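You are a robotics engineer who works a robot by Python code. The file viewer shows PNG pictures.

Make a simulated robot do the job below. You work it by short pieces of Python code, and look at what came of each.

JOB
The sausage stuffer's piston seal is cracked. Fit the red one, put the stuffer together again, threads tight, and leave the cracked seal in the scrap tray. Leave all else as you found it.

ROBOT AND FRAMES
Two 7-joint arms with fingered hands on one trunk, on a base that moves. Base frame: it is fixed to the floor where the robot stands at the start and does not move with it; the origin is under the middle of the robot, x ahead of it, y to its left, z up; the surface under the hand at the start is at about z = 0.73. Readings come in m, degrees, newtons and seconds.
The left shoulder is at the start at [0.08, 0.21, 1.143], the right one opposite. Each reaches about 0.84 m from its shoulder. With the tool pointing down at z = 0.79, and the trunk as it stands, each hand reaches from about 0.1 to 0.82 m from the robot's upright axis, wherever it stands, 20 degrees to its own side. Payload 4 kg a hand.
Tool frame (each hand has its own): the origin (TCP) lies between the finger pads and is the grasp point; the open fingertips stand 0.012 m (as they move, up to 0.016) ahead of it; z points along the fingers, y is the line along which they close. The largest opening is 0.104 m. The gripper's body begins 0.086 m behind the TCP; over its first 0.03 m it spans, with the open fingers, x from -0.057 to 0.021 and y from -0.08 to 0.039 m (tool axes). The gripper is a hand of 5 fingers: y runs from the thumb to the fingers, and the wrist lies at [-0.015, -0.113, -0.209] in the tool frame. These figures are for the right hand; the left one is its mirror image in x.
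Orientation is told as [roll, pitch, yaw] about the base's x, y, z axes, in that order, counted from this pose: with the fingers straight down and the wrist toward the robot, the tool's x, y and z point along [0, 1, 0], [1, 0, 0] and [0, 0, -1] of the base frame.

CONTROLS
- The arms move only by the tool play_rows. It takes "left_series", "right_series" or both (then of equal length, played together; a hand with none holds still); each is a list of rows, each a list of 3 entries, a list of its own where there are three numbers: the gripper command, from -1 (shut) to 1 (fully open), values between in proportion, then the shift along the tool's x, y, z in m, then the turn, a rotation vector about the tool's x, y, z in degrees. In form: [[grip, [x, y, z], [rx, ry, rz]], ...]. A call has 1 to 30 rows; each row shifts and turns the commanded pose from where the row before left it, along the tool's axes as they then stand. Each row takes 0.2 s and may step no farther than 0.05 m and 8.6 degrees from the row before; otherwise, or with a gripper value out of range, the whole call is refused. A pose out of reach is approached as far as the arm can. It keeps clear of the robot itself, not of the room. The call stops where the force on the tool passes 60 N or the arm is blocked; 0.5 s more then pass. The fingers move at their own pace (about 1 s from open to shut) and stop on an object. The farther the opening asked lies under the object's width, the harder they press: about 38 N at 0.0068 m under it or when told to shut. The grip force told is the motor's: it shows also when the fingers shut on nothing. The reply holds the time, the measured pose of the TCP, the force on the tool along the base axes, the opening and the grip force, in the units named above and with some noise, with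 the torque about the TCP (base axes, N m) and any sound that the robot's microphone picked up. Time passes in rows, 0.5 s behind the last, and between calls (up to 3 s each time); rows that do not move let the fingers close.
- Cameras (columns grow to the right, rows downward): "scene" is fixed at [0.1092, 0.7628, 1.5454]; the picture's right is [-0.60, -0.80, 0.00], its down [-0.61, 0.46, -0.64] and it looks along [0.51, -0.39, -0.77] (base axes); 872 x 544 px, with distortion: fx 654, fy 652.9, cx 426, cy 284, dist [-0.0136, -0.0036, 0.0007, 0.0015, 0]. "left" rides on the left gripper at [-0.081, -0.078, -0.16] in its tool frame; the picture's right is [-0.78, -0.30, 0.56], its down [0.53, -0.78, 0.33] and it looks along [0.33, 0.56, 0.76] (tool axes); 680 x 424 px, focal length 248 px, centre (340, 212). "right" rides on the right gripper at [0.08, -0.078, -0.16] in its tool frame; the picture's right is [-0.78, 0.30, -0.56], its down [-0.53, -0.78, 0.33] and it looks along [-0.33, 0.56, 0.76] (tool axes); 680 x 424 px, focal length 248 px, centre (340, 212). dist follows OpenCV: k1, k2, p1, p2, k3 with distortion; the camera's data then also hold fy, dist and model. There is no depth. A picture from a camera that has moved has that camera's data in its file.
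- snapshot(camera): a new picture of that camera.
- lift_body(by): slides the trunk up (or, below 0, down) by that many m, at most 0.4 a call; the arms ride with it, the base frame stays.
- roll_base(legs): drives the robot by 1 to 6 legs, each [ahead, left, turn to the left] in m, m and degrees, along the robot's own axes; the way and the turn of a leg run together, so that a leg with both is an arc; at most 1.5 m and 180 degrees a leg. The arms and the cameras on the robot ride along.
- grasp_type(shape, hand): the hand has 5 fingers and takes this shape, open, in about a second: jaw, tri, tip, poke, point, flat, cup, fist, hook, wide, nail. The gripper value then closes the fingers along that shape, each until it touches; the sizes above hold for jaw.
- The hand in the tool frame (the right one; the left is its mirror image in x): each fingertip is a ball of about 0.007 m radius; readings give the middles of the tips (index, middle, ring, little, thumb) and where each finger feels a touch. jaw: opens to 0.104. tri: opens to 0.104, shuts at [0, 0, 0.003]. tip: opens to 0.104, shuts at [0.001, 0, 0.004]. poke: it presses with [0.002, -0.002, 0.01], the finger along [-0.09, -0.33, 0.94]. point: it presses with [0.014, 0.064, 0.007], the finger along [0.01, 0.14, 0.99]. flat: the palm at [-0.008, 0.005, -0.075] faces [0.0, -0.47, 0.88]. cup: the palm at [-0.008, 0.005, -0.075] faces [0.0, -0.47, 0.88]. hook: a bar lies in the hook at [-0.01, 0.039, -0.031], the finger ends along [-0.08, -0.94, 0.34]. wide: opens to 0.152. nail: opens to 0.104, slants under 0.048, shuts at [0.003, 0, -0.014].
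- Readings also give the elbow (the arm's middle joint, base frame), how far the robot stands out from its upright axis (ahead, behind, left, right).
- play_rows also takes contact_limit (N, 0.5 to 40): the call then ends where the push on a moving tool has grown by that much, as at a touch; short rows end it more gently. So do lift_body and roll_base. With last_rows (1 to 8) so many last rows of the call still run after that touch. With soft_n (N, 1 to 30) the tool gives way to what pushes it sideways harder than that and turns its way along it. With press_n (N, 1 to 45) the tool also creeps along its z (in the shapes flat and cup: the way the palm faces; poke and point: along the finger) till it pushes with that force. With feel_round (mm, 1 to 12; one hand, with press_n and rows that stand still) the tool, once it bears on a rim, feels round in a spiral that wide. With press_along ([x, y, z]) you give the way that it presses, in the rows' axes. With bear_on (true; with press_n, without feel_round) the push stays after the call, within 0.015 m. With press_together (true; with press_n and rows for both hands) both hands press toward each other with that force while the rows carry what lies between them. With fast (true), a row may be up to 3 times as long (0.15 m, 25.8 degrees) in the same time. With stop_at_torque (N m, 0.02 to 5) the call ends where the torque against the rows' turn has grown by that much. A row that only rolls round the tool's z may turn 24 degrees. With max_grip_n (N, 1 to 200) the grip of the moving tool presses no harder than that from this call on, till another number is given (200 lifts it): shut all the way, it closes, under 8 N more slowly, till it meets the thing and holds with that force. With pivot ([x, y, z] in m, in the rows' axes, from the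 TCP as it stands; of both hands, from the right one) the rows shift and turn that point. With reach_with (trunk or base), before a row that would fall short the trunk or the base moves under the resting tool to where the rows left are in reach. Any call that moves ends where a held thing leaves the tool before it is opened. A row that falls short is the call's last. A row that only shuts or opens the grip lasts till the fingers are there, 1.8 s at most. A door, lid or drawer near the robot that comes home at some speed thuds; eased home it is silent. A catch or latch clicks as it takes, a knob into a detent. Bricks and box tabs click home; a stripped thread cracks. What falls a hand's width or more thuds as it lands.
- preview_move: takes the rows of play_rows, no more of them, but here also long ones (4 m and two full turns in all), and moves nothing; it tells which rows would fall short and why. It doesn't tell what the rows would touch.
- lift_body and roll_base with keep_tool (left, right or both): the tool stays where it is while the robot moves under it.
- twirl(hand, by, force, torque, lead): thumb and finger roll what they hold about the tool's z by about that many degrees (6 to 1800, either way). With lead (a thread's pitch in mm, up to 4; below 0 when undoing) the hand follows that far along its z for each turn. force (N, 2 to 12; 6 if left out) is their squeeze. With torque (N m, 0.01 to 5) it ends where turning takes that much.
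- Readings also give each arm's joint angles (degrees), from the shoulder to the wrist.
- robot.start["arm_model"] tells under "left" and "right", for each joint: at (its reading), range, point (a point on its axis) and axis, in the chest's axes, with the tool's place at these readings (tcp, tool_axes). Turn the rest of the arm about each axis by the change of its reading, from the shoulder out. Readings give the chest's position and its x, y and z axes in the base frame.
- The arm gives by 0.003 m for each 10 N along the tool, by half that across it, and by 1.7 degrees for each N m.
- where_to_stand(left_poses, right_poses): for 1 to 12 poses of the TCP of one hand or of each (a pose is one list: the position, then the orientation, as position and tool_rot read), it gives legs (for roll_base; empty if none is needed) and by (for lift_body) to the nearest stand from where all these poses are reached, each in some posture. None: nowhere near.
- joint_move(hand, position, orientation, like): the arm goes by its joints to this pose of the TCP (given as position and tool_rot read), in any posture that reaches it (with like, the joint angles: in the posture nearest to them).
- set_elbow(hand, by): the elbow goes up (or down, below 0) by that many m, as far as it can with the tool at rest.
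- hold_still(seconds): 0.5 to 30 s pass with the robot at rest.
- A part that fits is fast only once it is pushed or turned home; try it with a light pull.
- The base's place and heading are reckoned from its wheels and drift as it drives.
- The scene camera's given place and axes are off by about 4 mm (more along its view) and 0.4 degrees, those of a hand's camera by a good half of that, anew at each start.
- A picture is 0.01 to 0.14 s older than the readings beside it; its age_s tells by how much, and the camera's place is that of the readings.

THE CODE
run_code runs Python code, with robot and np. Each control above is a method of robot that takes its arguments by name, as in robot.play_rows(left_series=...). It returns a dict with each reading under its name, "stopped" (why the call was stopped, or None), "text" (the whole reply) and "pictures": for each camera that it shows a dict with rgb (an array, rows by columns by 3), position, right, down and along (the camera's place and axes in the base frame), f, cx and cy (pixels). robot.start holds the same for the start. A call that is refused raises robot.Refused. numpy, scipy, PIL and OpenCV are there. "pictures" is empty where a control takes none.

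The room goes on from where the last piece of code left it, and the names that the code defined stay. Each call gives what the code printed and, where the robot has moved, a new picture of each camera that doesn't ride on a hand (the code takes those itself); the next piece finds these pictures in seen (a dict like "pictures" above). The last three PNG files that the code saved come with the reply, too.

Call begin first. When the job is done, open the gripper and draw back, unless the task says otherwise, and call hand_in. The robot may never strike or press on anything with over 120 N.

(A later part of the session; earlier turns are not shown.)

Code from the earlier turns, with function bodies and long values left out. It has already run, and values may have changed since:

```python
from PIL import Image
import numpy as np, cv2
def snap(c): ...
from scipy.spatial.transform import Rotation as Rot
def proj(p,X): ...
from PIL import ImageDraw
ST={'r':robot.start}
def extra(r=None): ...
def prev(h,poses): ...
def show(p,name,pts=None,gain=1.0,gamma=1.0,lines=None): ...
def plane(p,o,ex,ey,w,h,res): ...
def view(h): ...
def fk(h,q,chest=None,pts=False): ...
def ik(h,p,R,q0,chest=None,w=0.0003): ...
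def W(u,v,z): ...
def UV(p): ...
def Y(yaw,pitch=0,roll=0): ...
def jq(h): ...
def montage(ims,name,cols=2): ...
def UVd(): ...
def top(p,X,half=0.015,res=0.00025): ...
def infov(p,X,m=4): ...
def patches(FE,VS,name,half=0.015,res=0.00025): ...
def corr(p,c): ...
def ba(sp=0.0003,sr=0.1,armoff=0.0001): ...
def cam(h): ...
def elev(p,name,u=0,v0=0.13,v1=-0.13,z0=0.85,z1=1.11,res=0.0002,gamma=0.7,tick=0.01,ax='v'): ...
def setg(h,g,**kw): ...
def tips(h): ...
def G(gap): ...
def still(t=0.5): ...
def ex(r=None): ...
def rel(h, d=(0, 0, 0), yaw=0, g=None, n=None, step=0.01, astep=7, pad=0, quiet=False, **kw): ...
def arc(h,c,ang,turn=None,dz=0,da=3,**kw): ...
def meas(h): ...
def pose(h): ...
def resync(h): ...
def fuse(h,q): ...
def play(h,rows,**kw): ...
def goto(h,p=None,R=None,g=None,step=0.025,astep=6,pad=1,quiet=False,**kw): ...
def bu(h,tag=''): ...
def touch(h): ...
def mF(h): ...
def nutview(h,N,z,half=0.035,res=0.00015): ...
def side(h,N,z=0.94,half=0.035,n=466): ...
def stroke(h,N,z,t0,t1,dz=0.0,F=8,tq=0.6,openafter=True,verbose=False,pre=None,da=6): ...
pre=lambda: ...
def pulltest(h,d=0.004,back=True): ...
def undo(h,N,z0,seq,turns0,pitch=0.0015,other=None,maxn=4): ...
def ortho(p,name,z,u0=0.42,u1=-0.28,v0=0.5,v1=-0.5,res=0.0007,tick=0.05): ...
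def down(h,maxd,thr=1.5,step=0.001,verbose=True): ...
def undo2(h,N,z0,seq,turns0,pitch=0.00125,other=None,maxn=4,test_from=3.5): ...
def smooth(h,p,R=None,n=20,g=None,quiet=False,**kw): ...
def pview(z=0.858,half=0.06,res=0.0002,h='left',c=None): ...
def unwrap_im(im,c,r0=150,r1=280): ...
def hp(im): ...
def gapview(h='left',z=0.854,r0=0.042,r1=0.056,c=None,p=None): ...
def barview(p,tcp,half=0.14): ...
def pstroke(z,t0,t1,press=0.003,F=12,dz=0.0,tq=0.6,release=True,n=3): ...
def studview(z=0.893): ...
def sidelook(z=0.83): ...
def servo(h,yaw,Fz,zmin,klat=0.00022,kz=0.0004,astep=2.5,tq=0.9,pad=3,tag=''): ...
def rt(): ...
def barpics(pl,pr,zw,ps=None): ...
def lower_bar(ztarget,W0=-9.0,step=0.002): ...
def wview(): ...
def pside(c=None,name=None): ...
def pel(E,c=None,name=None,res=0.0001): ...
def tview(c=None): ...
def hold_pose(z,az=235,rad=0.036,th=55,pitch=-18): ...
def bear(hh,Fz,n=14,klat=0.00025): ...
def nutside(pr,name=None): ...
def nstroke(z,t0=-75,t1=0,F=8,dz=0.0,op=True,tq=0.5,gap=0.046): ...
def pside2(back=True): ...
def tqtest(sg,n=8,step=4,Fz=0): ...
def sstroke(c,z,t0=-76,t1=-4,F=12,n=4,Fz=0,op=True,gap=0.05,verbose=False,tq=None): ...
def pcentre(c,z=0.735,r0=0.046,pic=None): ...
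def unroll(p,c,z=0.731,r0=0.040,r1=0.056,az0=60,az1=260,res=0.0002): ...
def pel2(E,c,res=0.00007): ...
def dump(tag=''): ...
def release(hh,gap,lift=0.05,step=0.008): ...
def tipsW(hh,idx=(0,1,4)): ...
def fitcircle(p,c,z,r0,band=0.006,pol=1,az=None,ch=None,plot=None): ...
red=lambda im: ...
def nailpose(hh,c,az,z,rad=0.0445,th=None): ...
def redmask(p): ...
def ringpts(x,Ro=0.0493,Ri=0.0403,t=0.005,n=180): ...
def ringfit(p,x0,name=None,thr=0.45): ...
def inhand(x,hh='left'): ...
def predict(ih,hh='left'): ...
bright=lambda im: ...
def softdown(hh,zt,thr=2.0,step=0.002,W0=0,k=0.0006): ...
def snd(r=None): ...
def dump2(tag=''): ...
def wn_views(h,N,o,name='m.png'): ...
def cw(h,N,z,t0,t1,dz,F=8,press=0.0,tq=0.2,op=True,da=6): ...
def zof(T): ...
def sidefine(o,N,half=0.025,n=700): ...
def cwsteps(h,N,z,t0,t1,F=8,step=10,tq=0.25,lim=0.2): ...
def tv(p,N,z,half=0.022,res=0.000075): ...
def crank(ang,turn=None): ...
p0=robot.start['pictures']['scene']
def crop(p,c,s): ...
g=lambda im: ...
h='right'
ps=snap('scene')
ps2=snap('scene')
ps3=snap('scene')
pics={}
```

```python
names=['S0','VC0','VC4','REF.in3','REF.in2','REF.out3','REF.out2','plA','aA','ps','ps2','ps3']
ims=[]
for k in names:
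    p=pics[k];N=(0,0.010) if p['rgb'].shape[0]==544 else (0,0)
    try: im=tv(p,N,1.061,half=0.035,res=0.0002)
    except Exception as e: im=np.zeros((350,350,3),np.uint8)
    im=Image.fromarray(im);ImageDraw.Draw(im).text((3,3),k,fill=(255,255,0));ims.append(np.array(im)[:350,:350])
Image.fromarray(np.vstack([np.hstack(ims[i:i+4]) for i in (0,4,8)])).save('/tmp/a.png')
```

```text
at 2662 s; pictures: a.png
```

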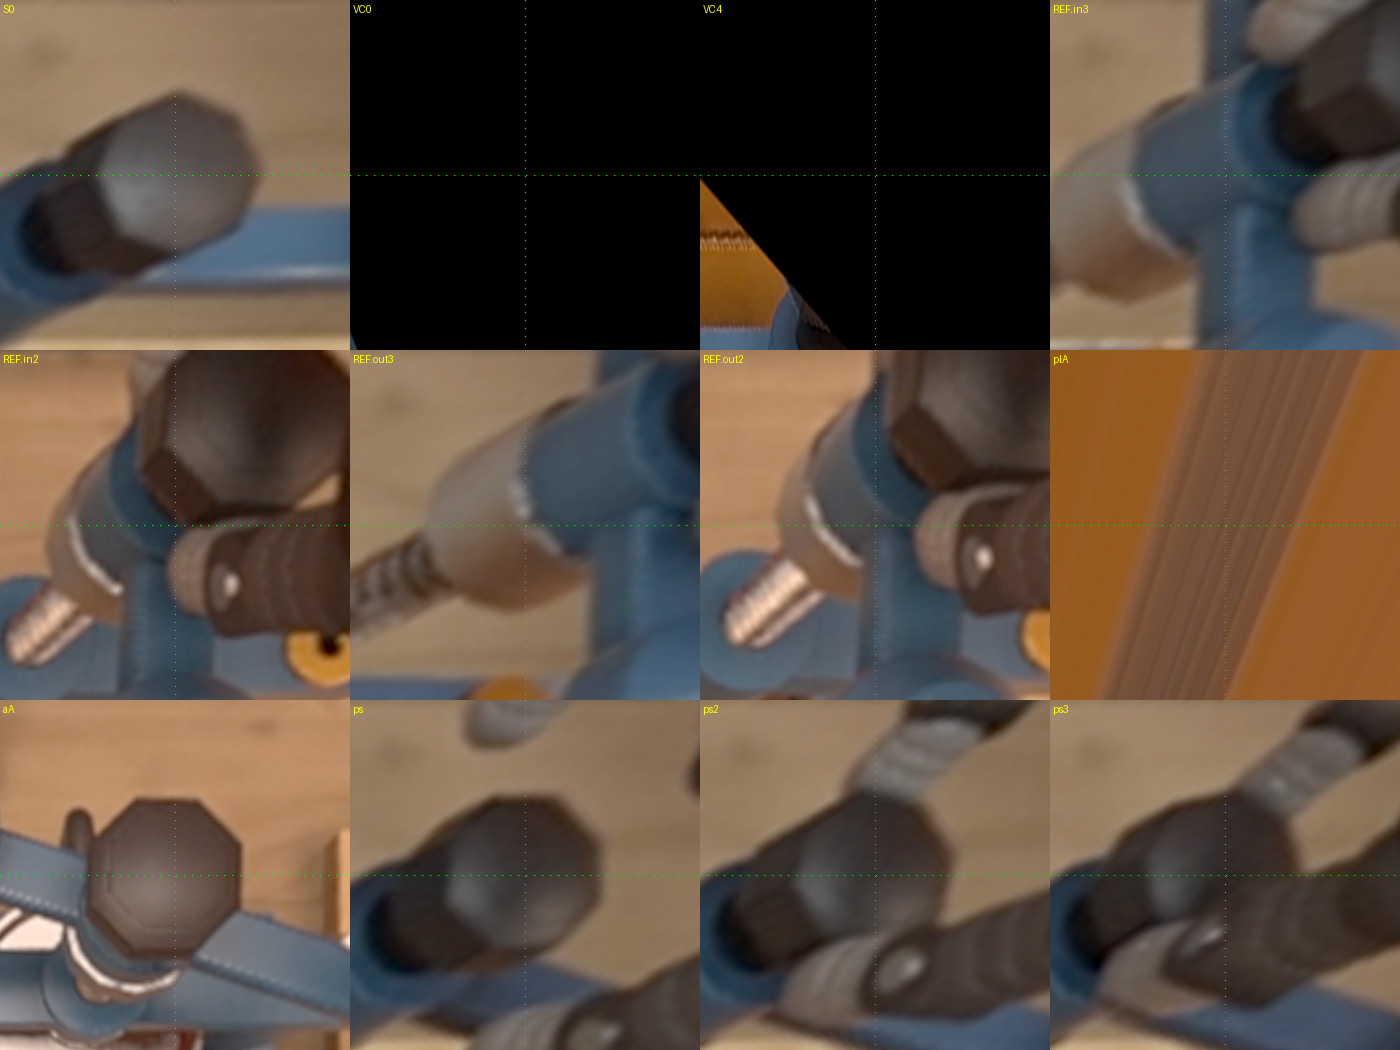

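```python
setg(h,G(0.05));still(0.5)
ps4=snap('scene')
goto(h,W(0.0004,0.0003,1.058),Y(12),g=G(0.05),astep=8,quiet=True,pad=2)
pa=cam('right');ps5=snap('scene')
Image.fromarray(np.hstack([tv(pa,(0,0),1.061,half=0.035,res=0.00015),tv(ps5,(0,0.01),1.061,half=0.035,res=0.00015)])).save('/tmp/a.png')
setg(h,G(0.036));setg(h,-1,max_grip_n=12);rel(h,n=1,pad=3,quiet=True);dump2('grip')
for i in range(7):
    r=rel(h,yaw=-4,n=1,pad=3,stop_at_torque=0.22,quiet=True);dump2()
    if r['stopped'] or r[h+'_moment'][2]>0.18: break
ps6=snap('scene')
Image.fromarray(np.hstack([g(crop(ps5,(470,100,610,230),5)),g(crop(ps6,(470,100,610,230),5))])).save('/tmp/b.png')
```

```text
grip th 11.7 [-0.      0.0001  1.0578] F [-0.45 -0.35 -0.18] M [-0.01, -0.01, -0.05] gap 0.0303 gf 12.0 tips [[0, 20, 4], [0, -23, 3]] touch [[1, 17, 4], [1, -17, 2]]  
 th 7.8 [0.0001 0.0006 1.0578] F [-1.48 -0.19  0.45] M [-0.01, 0.06, 0.06] gap 0.0301 gf 12.2 tips [[0, 21, 4], [-2, -22, 3]] touch [[1, 18, 3], [-2, -18, 3]]  
 th 4.0 [-0.      0.0006  1.0578] F [-0.44  0.23  0.69] M [0.01, 0.06, 0.08] gap 0.03 gf 11.9 tips [[0, 21, 4], [-2, -22, 3]] touch [[1, 17, 4], [-3, -17, 3]]  
 th -0.2 [-0.0001  0.0002  1.0576] F [-0.24 -0.19  1.32] M [-0.03, 0.03, 0.14] gap 0.03 gf 12.1 tips [[0, 21, 4], [0, -22, 3]] touch [[1, 18, 5], [0, -17, 2]]  
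 th -3.8 [-0.0001  0.0004  1.0576] F [-1.11 -0.62  1.7 ] M [-0.03, 0.0, 0.06] gap 0.03 gf 12.0 tips [[0, 21, 4], [0, -22, 3]] touch [[2, 17, 3], [0, -17, 4]]  
 th -8.1 [-0.0001  0.0002  1.0576] F [-1.27 -1.45  0.53] M [0.03, -0.04, 0.17] gap 0.0303 gf 12.1 tips [[0, 21, 4], [1, -21, 3]] touch [[1, 17, 4], [1, -17, 3]]  
 th -11.8 [-0.0002  0.0002  1.0577] F [-1.26 -1.12  0.31] M [-0.02, -0.02, 0.14] gap 0.0303 gf 12.1 tips [[0, 21, 4], [1, -21, 3]] touch [[1, 17, 4], [0, -16, 3]]  
 th -15.9 [0.0002 0.0002 1.0575] F [-1.77 -0.67  0.54] M [-0.03, -0.02, 0.18] gap 0.0303 gf 12.0 tips [[0, 21, 4], [0, -22, 3]] touch [[1, 16, 4], [0, -17, 2]]
at 2675 s; pictures: scene, a.png, b.png
```

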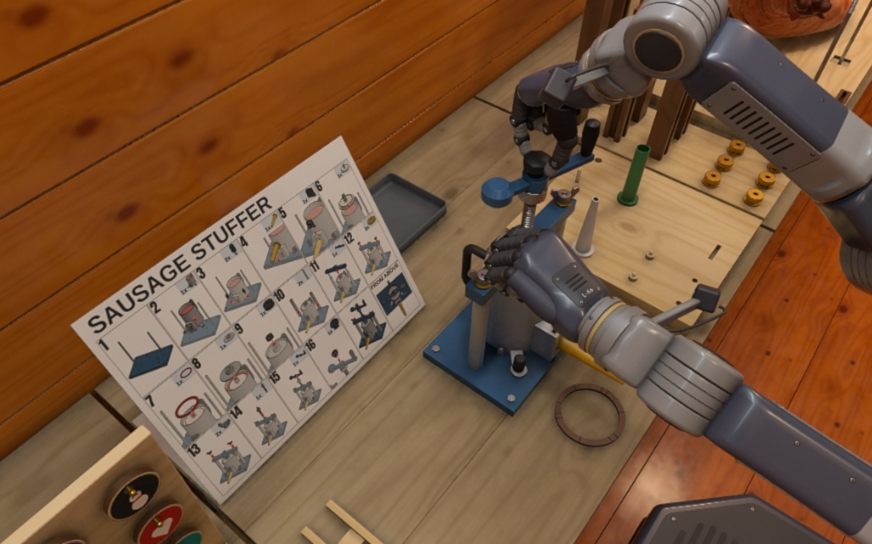

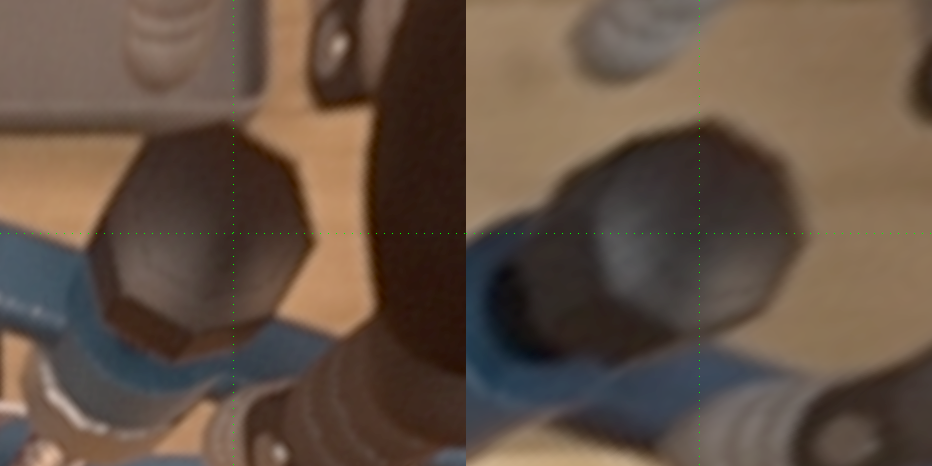

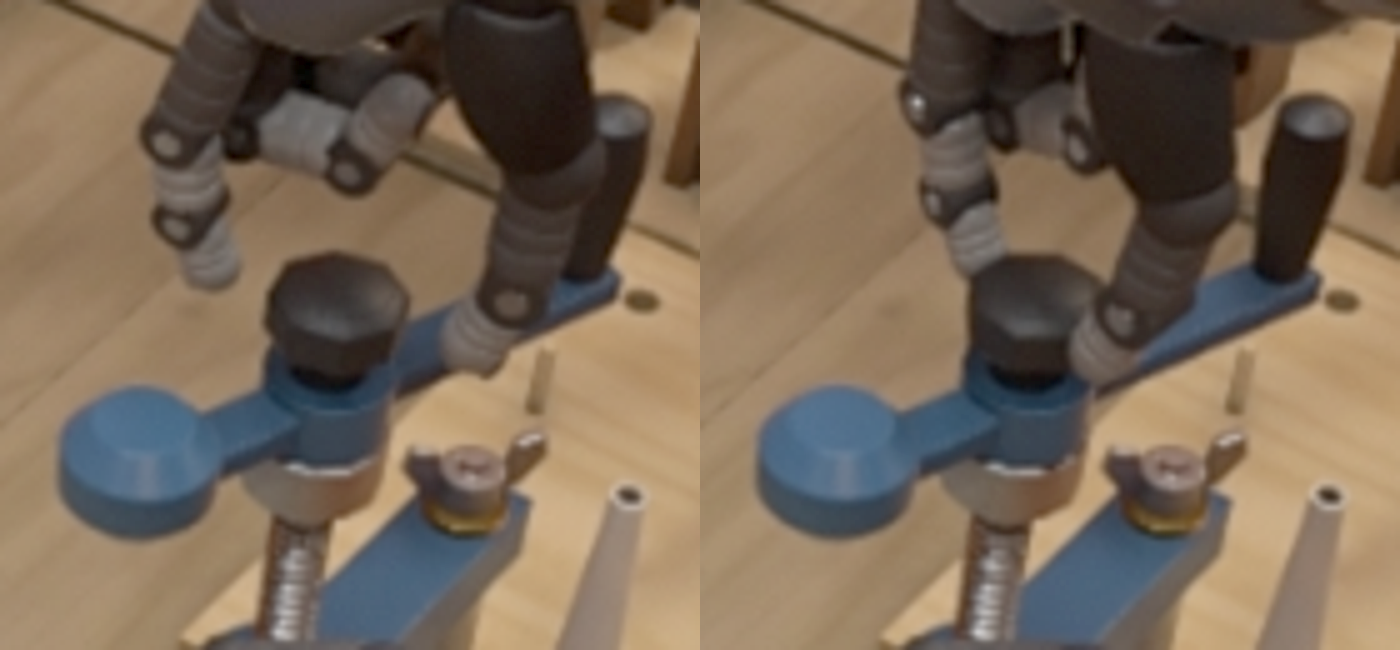

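```python
M=[]
for i in range(8):
    still(0.5);M.append(ST['r'][h+'_moment'][2])
print('held',np.round(M,2),np.mean(M))
setg(h,G(0.05));M=[]
for i in range(8):
    still(0.5);M.append(ST['r'][h+'_moment'][2])
print('free',np.round(M,2),np.mean(M),snd())
pa=cam('right');ps7=snap('scene')
Image.fromarray(np.hstack([tv(pa,(0,0),1.061,half=0.035,res=0.00015),tv(ps7,(0,0.01),1.061,half=0.035,res=0.00015)])).save('/tmp/a.png')
```

```text
held [0.13 0.18 0.14 0.18 0.18 0.15 0.17 0.15] 0.15999999999999998
free [ 0.01  0.   -0.03  0.01  0.    0.01  0.    0.  ] 4.336808689942018e-19
at 2685 s; pictures: scene, a.png
```

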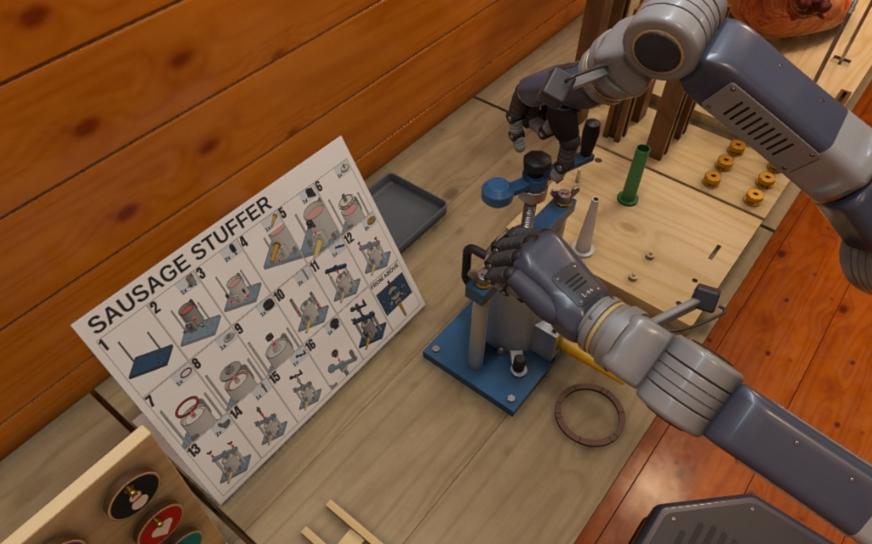

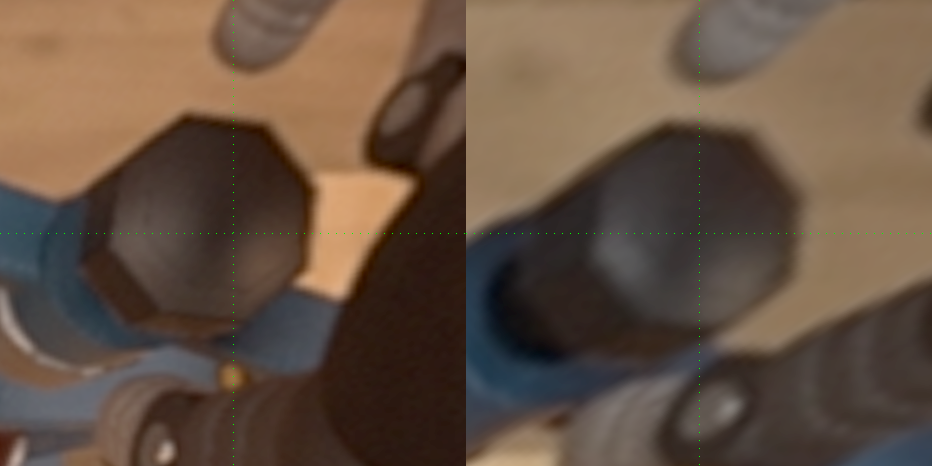

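```python
rel(h,(0,0,0.06),step=0.008,quiet=True)
goto(h,W(-0.0256,-0.0738,1.12),Y(-10),g=G(0.045),step=0.01,quiet=True)
goto(h,W(-0.0256,-0.0738,1.069),Y(-10),step=0.006,contact_limit=5,pad=3)
psA=snap('scene')
setg(h,G(0.024));setg(h,-1,max_grip_n=10);rel(h,n=1,pad=3,quiet=True);dump2('grip')
crank(6);crank(4)
psB=snap('scene')
Image.fromarray(np.hstack([g(crop(psA,(470,90,630,230),4)),g(crop(psB,(470,90,630,230),4))])).save('/tmp/a.png')
Image.fromarray(np.hstack([tv(p,(0,0.01),1.061,half=0.035,res=0.00015) for p in (psA,psB)])).save('/tmp/b.png')
```

```text
r uvz [-0.0255 -0.0737  1.0692] d [0.4 0.3 0.6] rp [-0.2  0. ] th -10.2 F [-0.7 -0.6  0.6] M [-0.06  0.04  0.  ] gap 0.0459 gf 0.0 
  > left_mean force: [0.27, -0.29, 0.39]
  > right_mean force: [0.34, 0.21, -0.08]
grip th -10.2 [-0.0252 -0.0739  1.0699] F [-0.54 -0.8  -0.03] M [-0.01, -0.01, -0.01] gap 0.0142 gf 10.2 tips [[1, 14, 4], [0, -16, 3]] touch [[0, 11, 5], [0, -10, 3]]  
az -104.7 r 0.0779 F [-4.7  -1.41 -0.23] Mz -0.02 torque -0.346 gap 0.0151  
az -99.9 r 0.0779 F [-4.43 -1.06  0.29] Mz 0.01 torque -0.316 gap 0.0147
at 2699 s; pictures: scene, a.png, b.png
```

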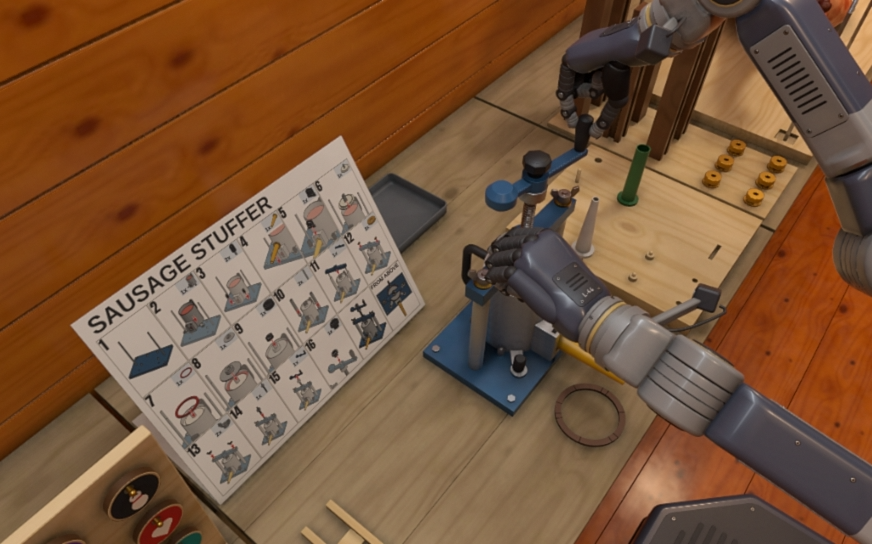

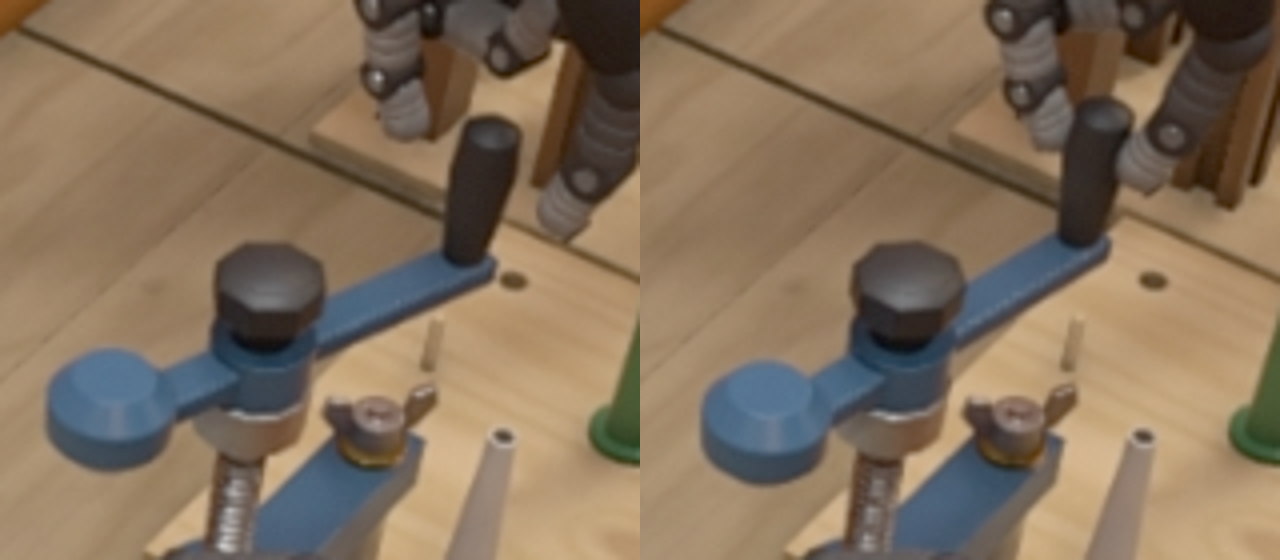

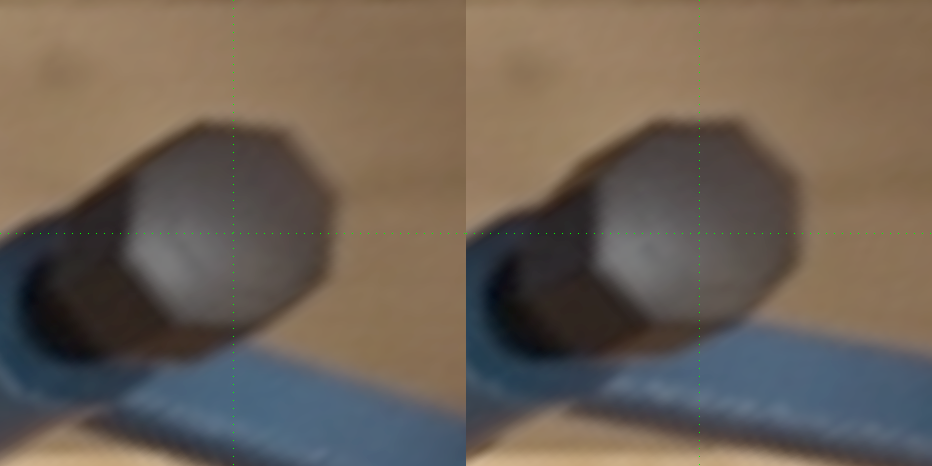

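```python
SEQ=[psA,psB]
for a in (-4,-4,-4):
    r,tq=crank(a);SEQ.append(snap('scene'))
    if r['stopped'] or tq>0.5: break
Image.fromarray(np.vstack([np.hstack([tv(p,(0,0.01),1.061,half=0.028,res=0.0002) for p in SEQ]),np.hstack([g(crop(p,(515,165,555,245),7))[:, :280] for p in SEQ])[:,:280*len(SEQ)]])).save('/tmp/b.png')
```

```text
az -102.8 r 0.0779 F [ 1.41 -1.47 -0.48] Mz 0.07 torque 0.202 gap 0.0137  
az -106.5 r 0.0774 F [ 3.13 -1.66  0.11] Mz 0.09 torque 0.359 gap 0.0139  
az -111.2 r 0.0780 F [ 3.26 -1.58  1.  ] Mz 0.03 torque 0.312 gap 0.0139
at 2702 s; pictures: scene, b.png
```

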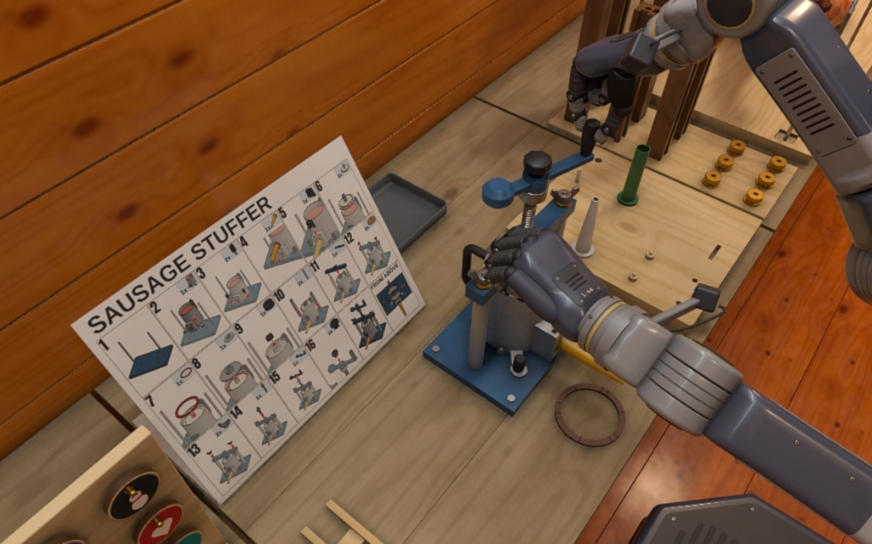

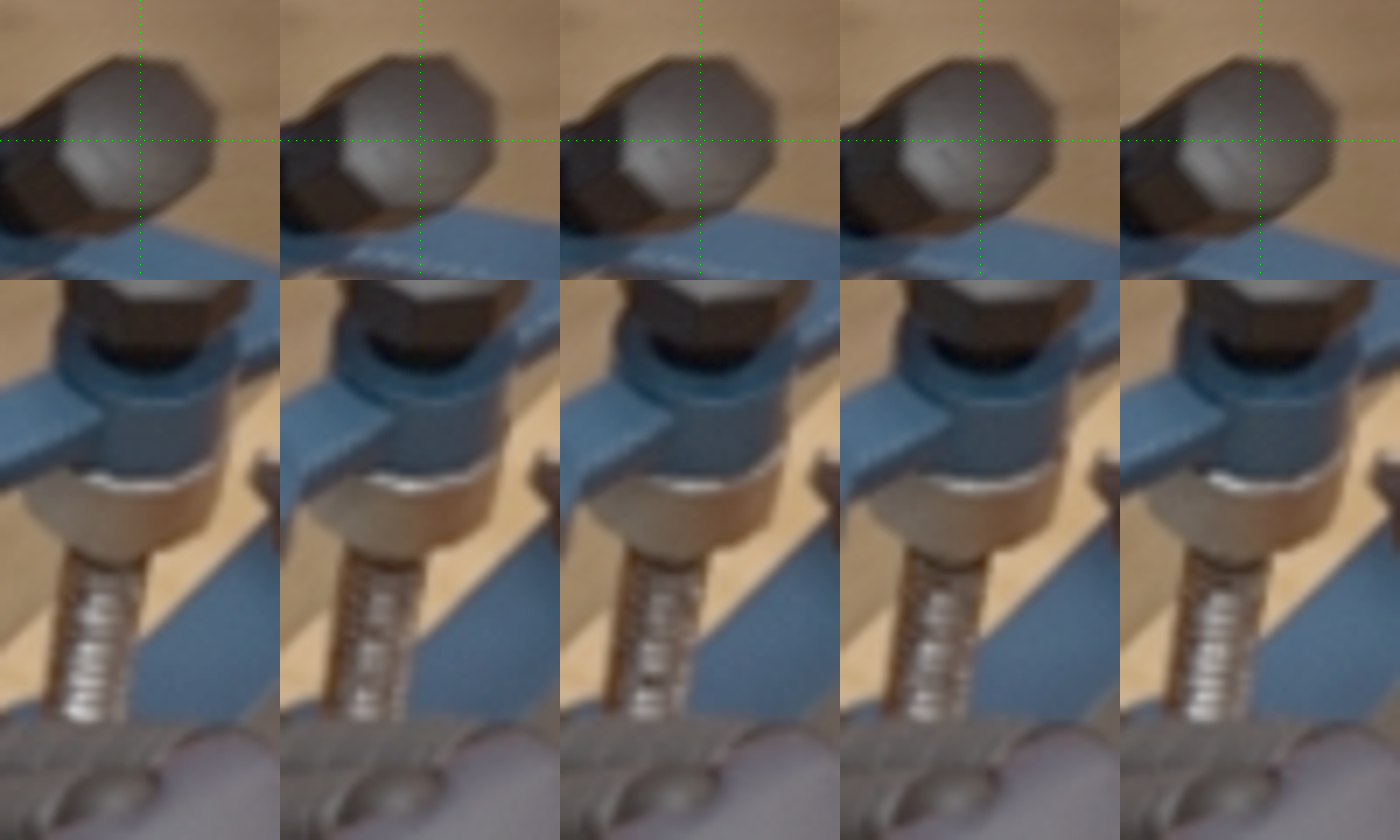

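```python
ims=[]
for k in ['L0','L1','L2','E','E1','REF.in1','REF.out1','plA','pl']:
    p=pics[k]
    c=UV(p['position']);d=-c[:2]/np.linalg.norm(c[:2]);U_,V_=UVd()
    rt=d[1]*U_-d[0]*V_   # right direction as seen from camera
    z1=1.12 if k.startswith('REF') else 1.09
    im=plane(p,W(0,0,z1)-rt*0.03,rt,[0,0,-1],0.06,0.2,0.00025)
    im=Image.fromarray(g(im));ImageDraw.Draw(im).text((3,3),k,fill=(255,255,0));ims.append(np.array(im))
Image.fromarray(np.hstack(ims)).save('/tmp/a.png')
```

```text
at 2702 s; pictures: none, as the robot has not moved
```

View /tmp/a.png

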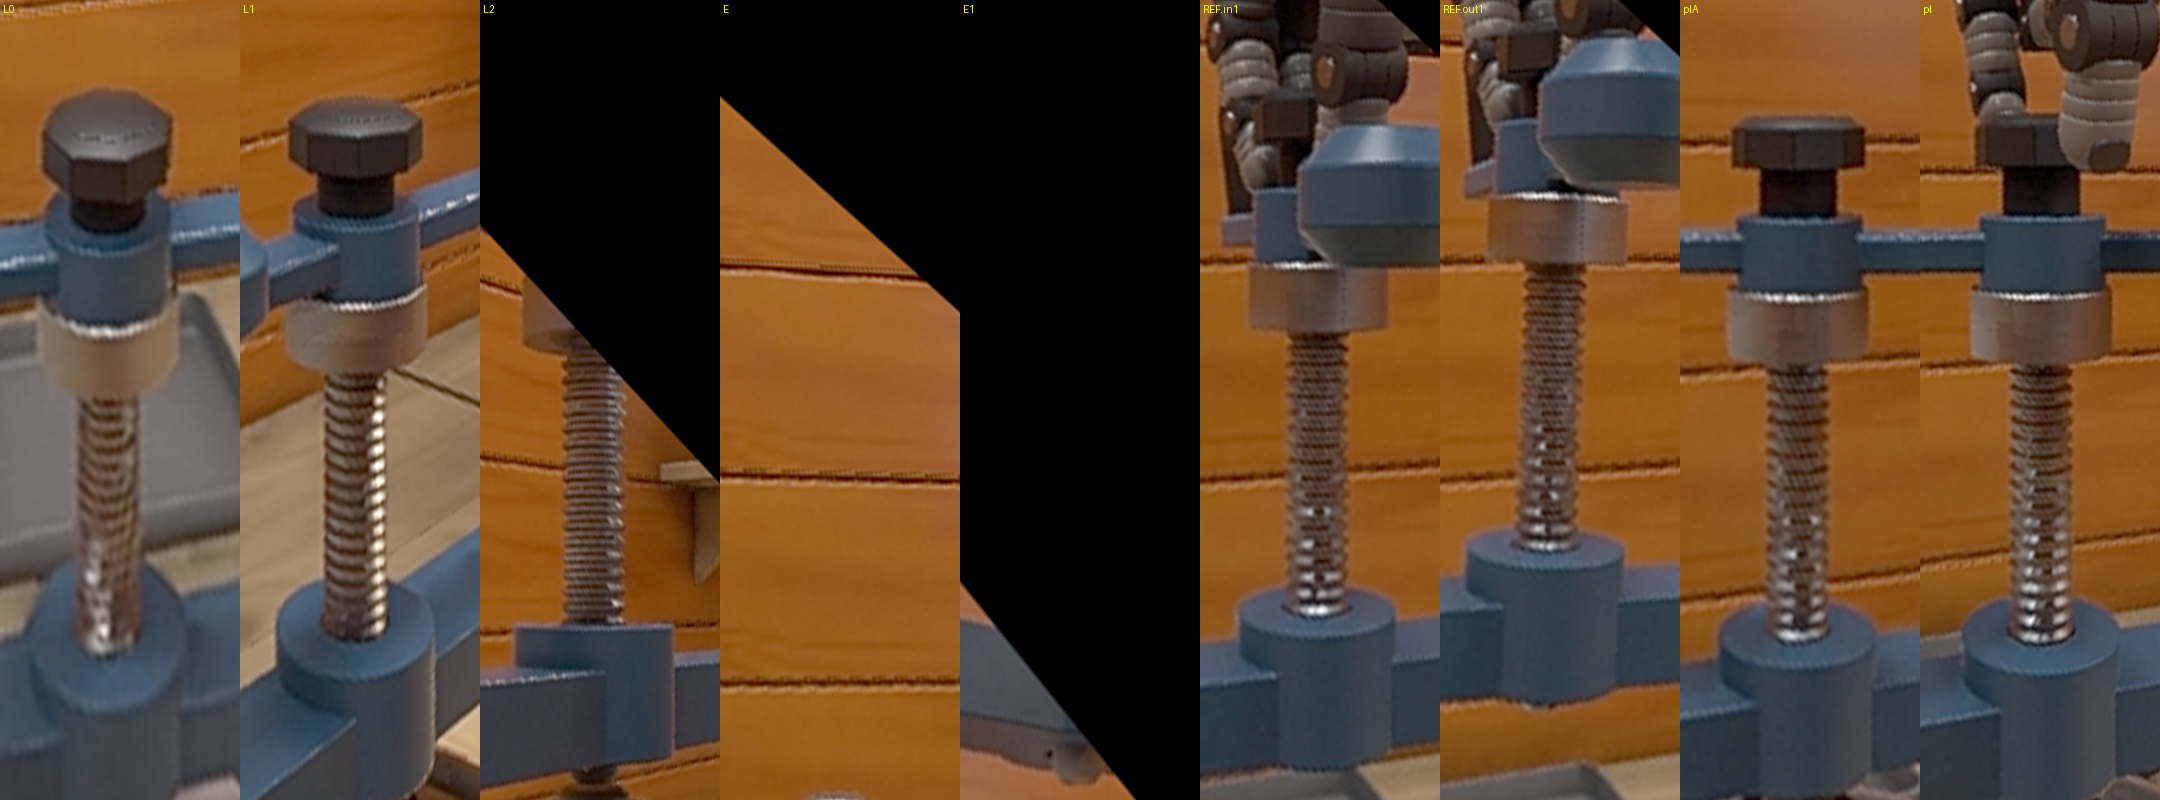

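```python
print([i.shape for i in ims])
Image.fromarray(np.hstack(ims[:5])).save('/tmp/a.png');Image.fromarray(np.hstack(ims[5:])).save('/tmp/b.png')
```

```text
[(800, 240, 3), (800, 240, 3), (800, 240, 3), (800, 240, 3), (800, 240, 3), (800, 240, 3), (800, 240, 3), (800, 240, 3), (800, 240, 3)]
at 2702 s; pictures: a.png, b.png
```

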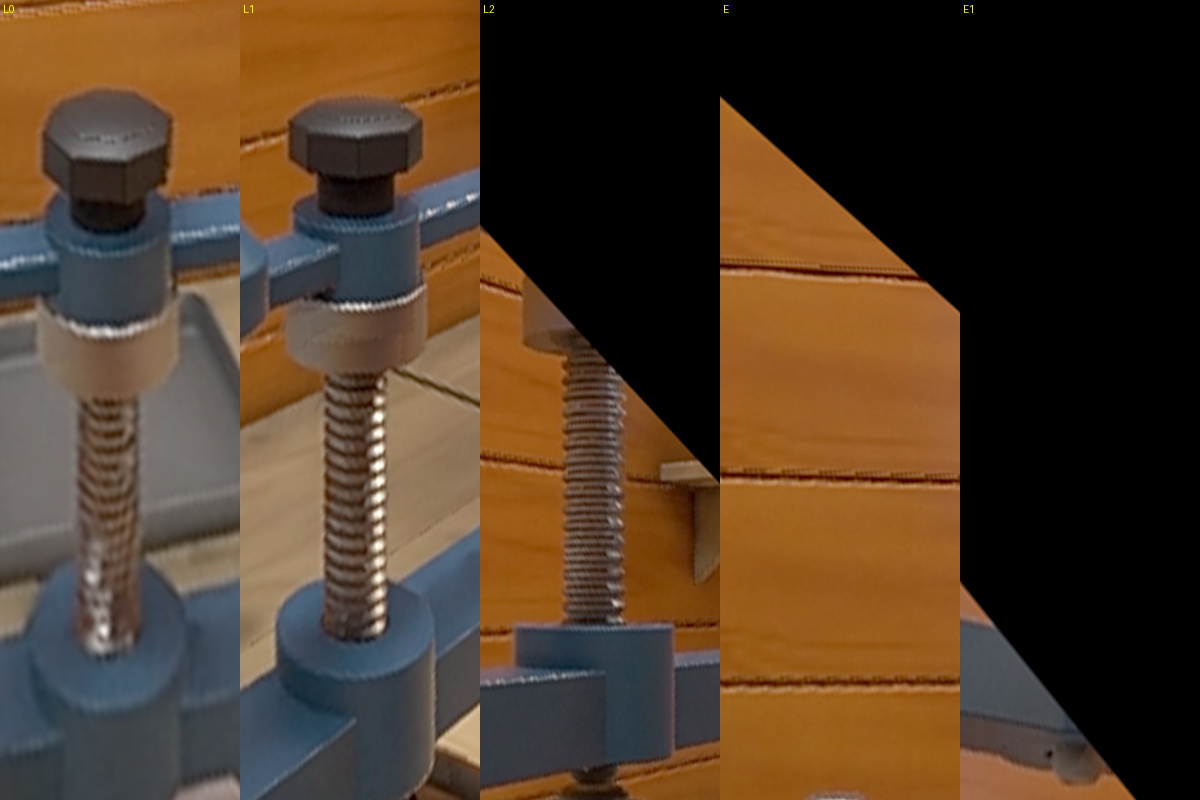

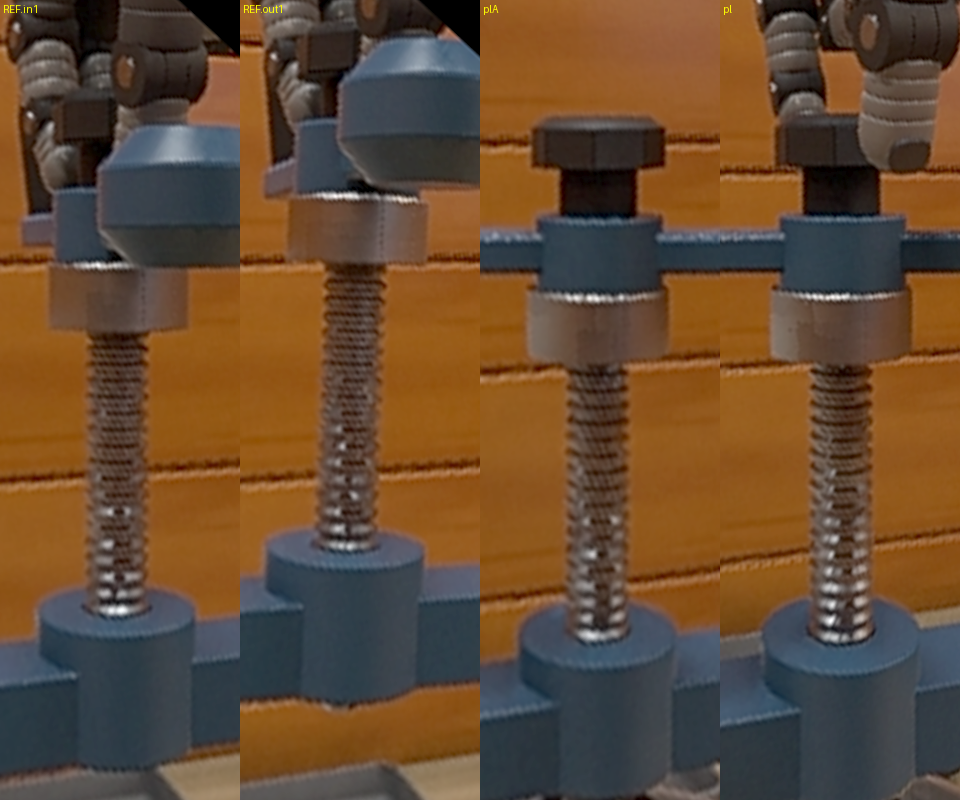

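```python
raw=snap('left');pm,Rm=meas('left')
Rc=np.array([raw['right'],raw['down'],raw['along']]).T;Rct=Rm.T@Rc;tct=Rm.T@(np.array(raw['position'])-pm)
def toolof(p):
    R=np.array([p['right'],p['down'],p['along']]).T@Rct.T
    R=Rot.from_matrix(R).as_matrix();return np.array(p['position'])-R@tct,R
for k in ['L0','L1','L2']:
    pt,Rt=toolof(pics[k]);print(k,UV(pt),Rot.from_matrix(Rt@Y(0).T).as_euler('xyz',degrees=True).round(1),Rt[:,2].round(2),list(pics[k].keys()))
prev('left',[(W(-0.10,0.20,1.02),Y(-20,-40)),toolof(pics['L1'])])
```

```text
L0 [-0.1777  0.1265  1.0469] [ -0.1   0.3 -13.8] [-0.01 -0.   -1.  ] ['position', 'right', 'down', 'along', 'f', 'cx', 'cy', 'age_s', 'rgb', 'hand']
L1 [-0.0305  0.2409  1.0801] [ 13.8 -43.3 -29.2] [ 0.7  -0.12 -0.71] ['position', 'right', 'down', 'along', 'f', 'cx', 'cy', 'age_s', 'rgb', 'hand']
L2 [0.0187 0.2088 0.8909] [ 14.5 -46.1 -37.7] [ 0.71 -0.23 -0.67] ['position', 'right', 'down', 'along', 'f', 'cx', 'cy', 'age_s', 'rgb', 'hand']
every row is in reach
left fingertips at the last pose, as now bent (base frame): [[0.441, 0.517, 1.094], [0.389, 0.535, 1.111], [0.384, 0.552, 1.115], [0.38, 0.564, 1.119], [0.409, 0.522, 1.063]]
at 2702 s; pictures: scene
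```

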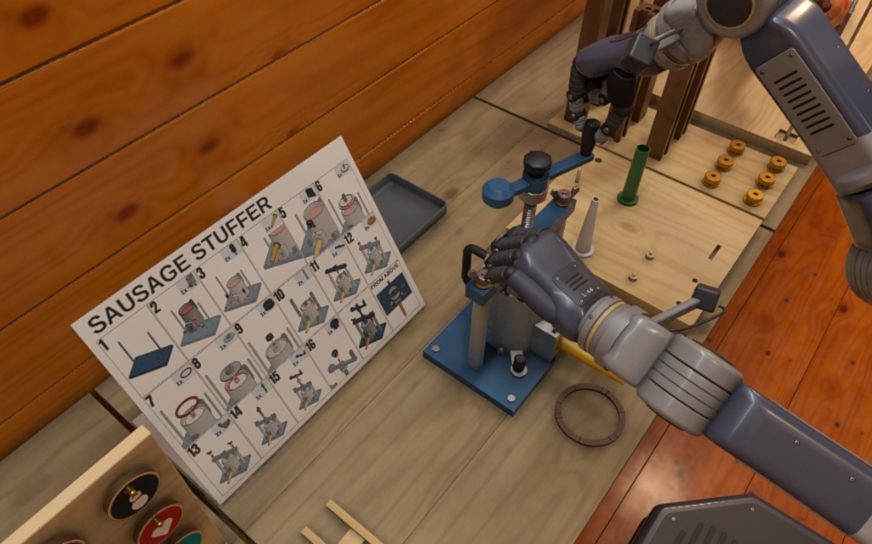

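```python
setg('right',G(0.045))
goto('left',W(-0.08,0.19,1.03),Y(-15,-45),step=0.015,quiet=True)
pt,Rt=toolof(pics['L1']);goto('left',pt,Rt,step=0.015,pad=3)
N1=[snap('left') for i in range(4)]
def avg(P):
    q=dict(P[0]);q['rgb']=np.mean([p['rgb'] for p in P],0).astype(np.uint8);return q
N1=avg(N1)
def strip(p,z1=1.075,H=0.18,res=0.0002,w=0.07):
    c=UV(p['position']);d=-c[:2]/np.linalg.norm(c[:2]);U_,V_=UVd();rt=d[1]*U_-d[0]*V_
    return g(plane(p,W(0,0,z1)-rt*w/2,rt,[0,0,-1],w,H,res))
a=strip(pics['L1']);b=strip(N1)
Image.fromarray(np.hstack([a,b])).save('/tmp/a.png')
SN=avg([snap('scene') for i in range(4)])
Image.fromarray(np.hstack([g(crop(p0,(495,140,575,270),7)),g(crop(SN,(495,140,575,270),7))])).save('/tmp/b.png')
```

```text
l uvz [-0.0304  0.2406  1.0804] d [ 0.1 -0.6  0.7] rp [  0.3 -45. ] th -24.0 F [ 0.9 -0.5  0.2] M [-0.02  0.   -0.02] gap 0.028 gf 0.1 
  > left_mean force: [-0.33, -0.16, 0.12]
  > right_mean force: [0.1, 0.06, -0.02]
at 2708 s; pictures: scene, a.png, b.png
```

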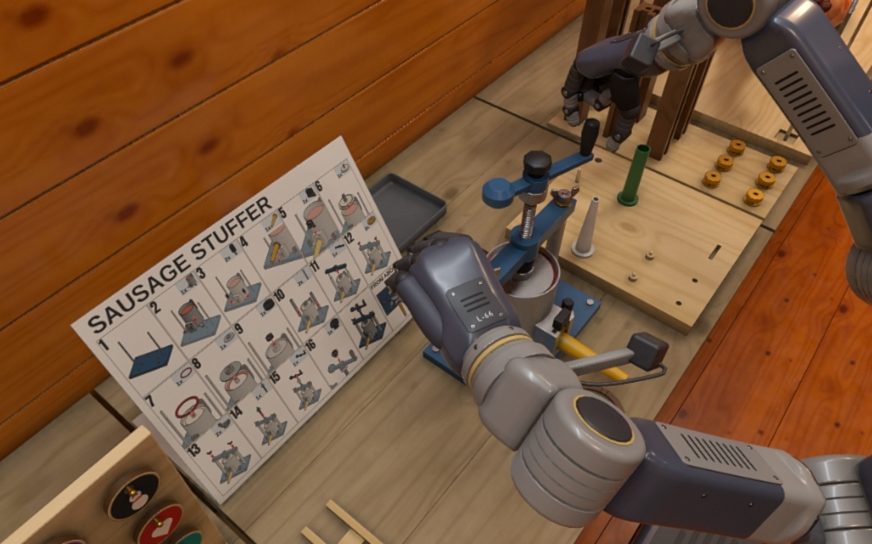

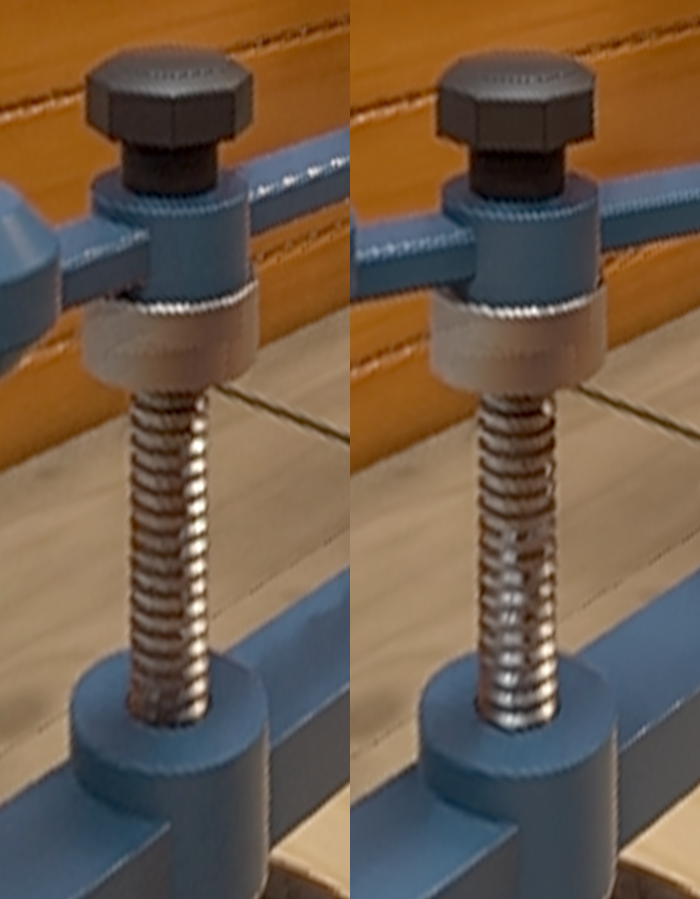

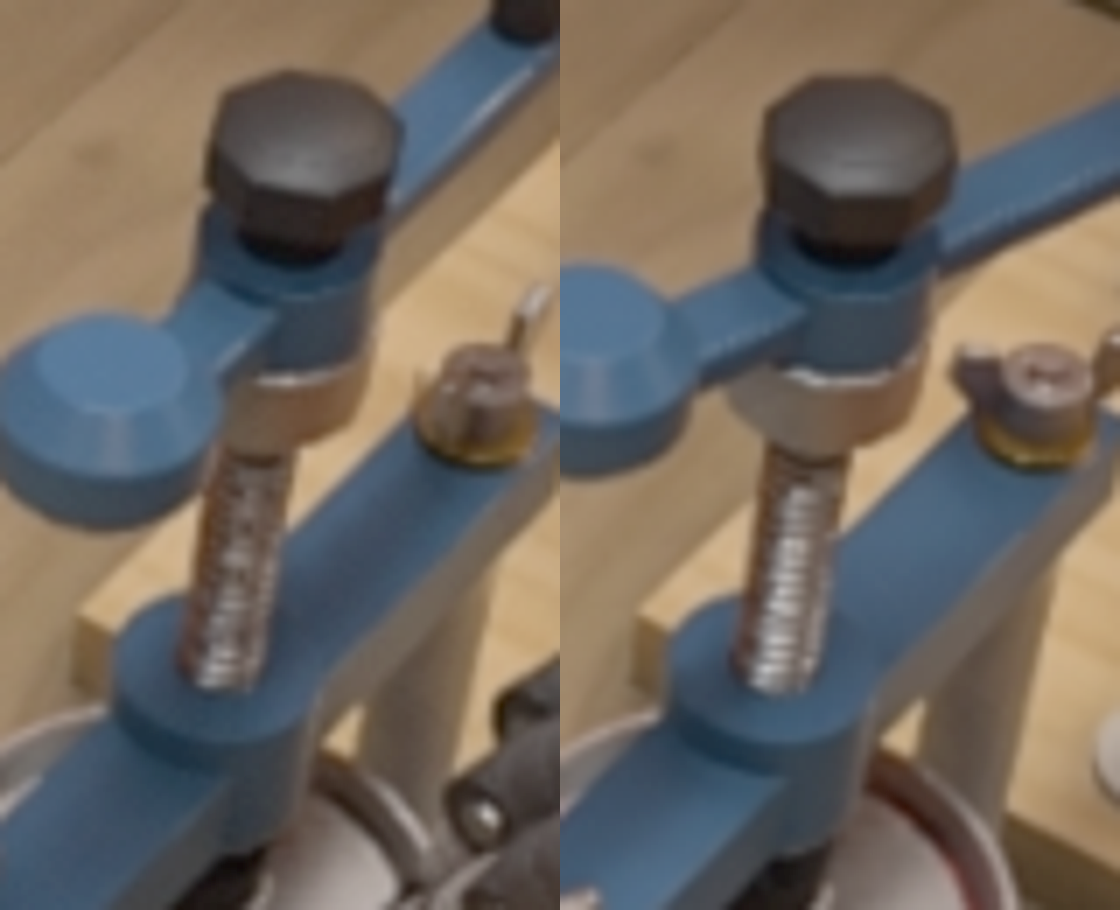

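```python
from scipy import ndimage as ndi
from scipy.optimize import minimize
def reg(a,b,boxes,s=3):
    A=ndi.gaussian_filter(a.astype(float),(s,s,0));B=ndi.gaussian_filter(b.astype(float),(s,s,0))
    P=np.vstack([np.mgrid[y0:y1:2,x0:x1:2].reshape(2,-1).T for (x0,y0,x1,y1) in boxes]).astype(float)
    def S(I,d): 
        v=np.array([ndi.map_coordinates(I[...,c],(P+d).T,order=1) for c in range(3)]);v=v-v.mean(1,keepdims=True);return v/np.linalg.norm(v)
    a0=S(A,np.zeros(2))
    r=minimize(lambda d:-(a0*S(B,d)).sum(),[1.,-1.],method='Nelder-Mead',options=dict(initial_simplex=[[0,0],[4,0],[0,-4]],xatol=0.02,fatol=1e-8))
    return r.x[::-1].round(2),round(-r.fun,3)
print('left cam, 0.2mm/px (dx,dy)')
print('boss',reg(a,b,[(55,640,122,790),(215,640,285,790),(122,738,215,790)]))
print('boss2',reg(a,b,[(55,640,122,890),(215,640,285,890),(122,738,215,890)]))
print('collar bottom',reg(a,b,[(70,345,125,400),(215,345,275,385)]))
print('hub top',reg(a,b,[(110,165,235,222)]))
print('knob top',reg(a,b,[(110,35,230,75)]))
A7=g(crop(p0,(495,140,575,270),7));B7=g(crop(SN,(495,140,575,270),7))
print('scene, 7x (dx,dy)')
print('boss',reg(A7,B7,[(95,600,170,790),(170,705,330,790),(290,640,330,705)],s=4))
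print('bar',reg(A7,B7,[(20,720,130,800),(330,560,480,690)],s=4))
print('collar',reg(A7,B7,[(240,400,375,465)],s=4))
print('hub top',reg(A7,B7,[(235,235,360,285)],s=4))
print('rod top',reg(A7,B7,[(455,350,515,400)],s=4))
d=proj(p0,np.array([W(0,0,1.0),W(0,0,0.999),W(0,0,0.93),W(0,0,0.929),W(0,0.001,1.0),W(0.001,0,1.0)]));print('px per mm lower (7x)',(d[1]-d[0])*7,(d[3]-d[2])*7,'per mm v',(d[4]-d[0])*7,'per mm u',(d[5]-d[0])*7)
```

```text
left cam, 0.2mm/px (dx,dy)
boss (array([-1.7 ,  2.32]), np.float64(0.978))
boss2 (array([-1.32,  0.77]), np.float64(0.966))
collar bottom (array([-0.82,  3.31]), np.float64(0.965))
hub top (array([-1.75,  4.93]), np.float64(0.975))
knob top (array([-4.32,  4.57]), np.float64(0.994))
scene, 7x (dx,dy)
boss (array([-5.17, -1.13]), np.float64(0.953))
bar (array([-2.66,  3.89]), np.float64(0.871))
collar (array([-3.78,  1.3 ]), np.float64(0.995))
hub top (array([-5.56,  2.22]), np.float64(0.992))
rod top (array([-1.78, -1.17]), np.float64(0.848))
px per mm lower (7x) [-0.7328  4.2396] [-0.6448  3.7295] per mm v [-3.1277  2.9752] per mm u [-4.7901 -2.4368]
at 2708 s; pictures: none, as the robot has not moved
```

```python
ims=[]
for k,z in [('REF.in2',1.061+0.038),('REF.out2',1.061+0.054),('REF.in3',1.061+0.046),('REF.out3',1.061+0.062),('aA',1.061),('L0',1.061),('L1',1.061),('Rr',1.061)]:
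    p=pics[k]
    im=tv(p,(0,0),z,half=0.035,res=0.0002)
    im=Image.fromarray(im);ImageDraw.Draw(im).text((3,3),k,fill=(255,255,0));ims.append(np.array(im)[:350,:350])
Image.fromarray(np.vstack([np.hstack(ims[i:i+4]) for i in (0,4)])).save('/tmp/a.png')
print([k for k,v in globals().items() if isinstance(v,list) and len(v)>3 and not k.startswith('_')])
print(ST.keys())
```

```text
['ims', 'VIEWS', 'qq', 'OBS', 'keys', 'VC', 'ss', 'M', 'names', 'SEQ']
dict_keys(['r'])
at 2708 s; pictures: a.png
```

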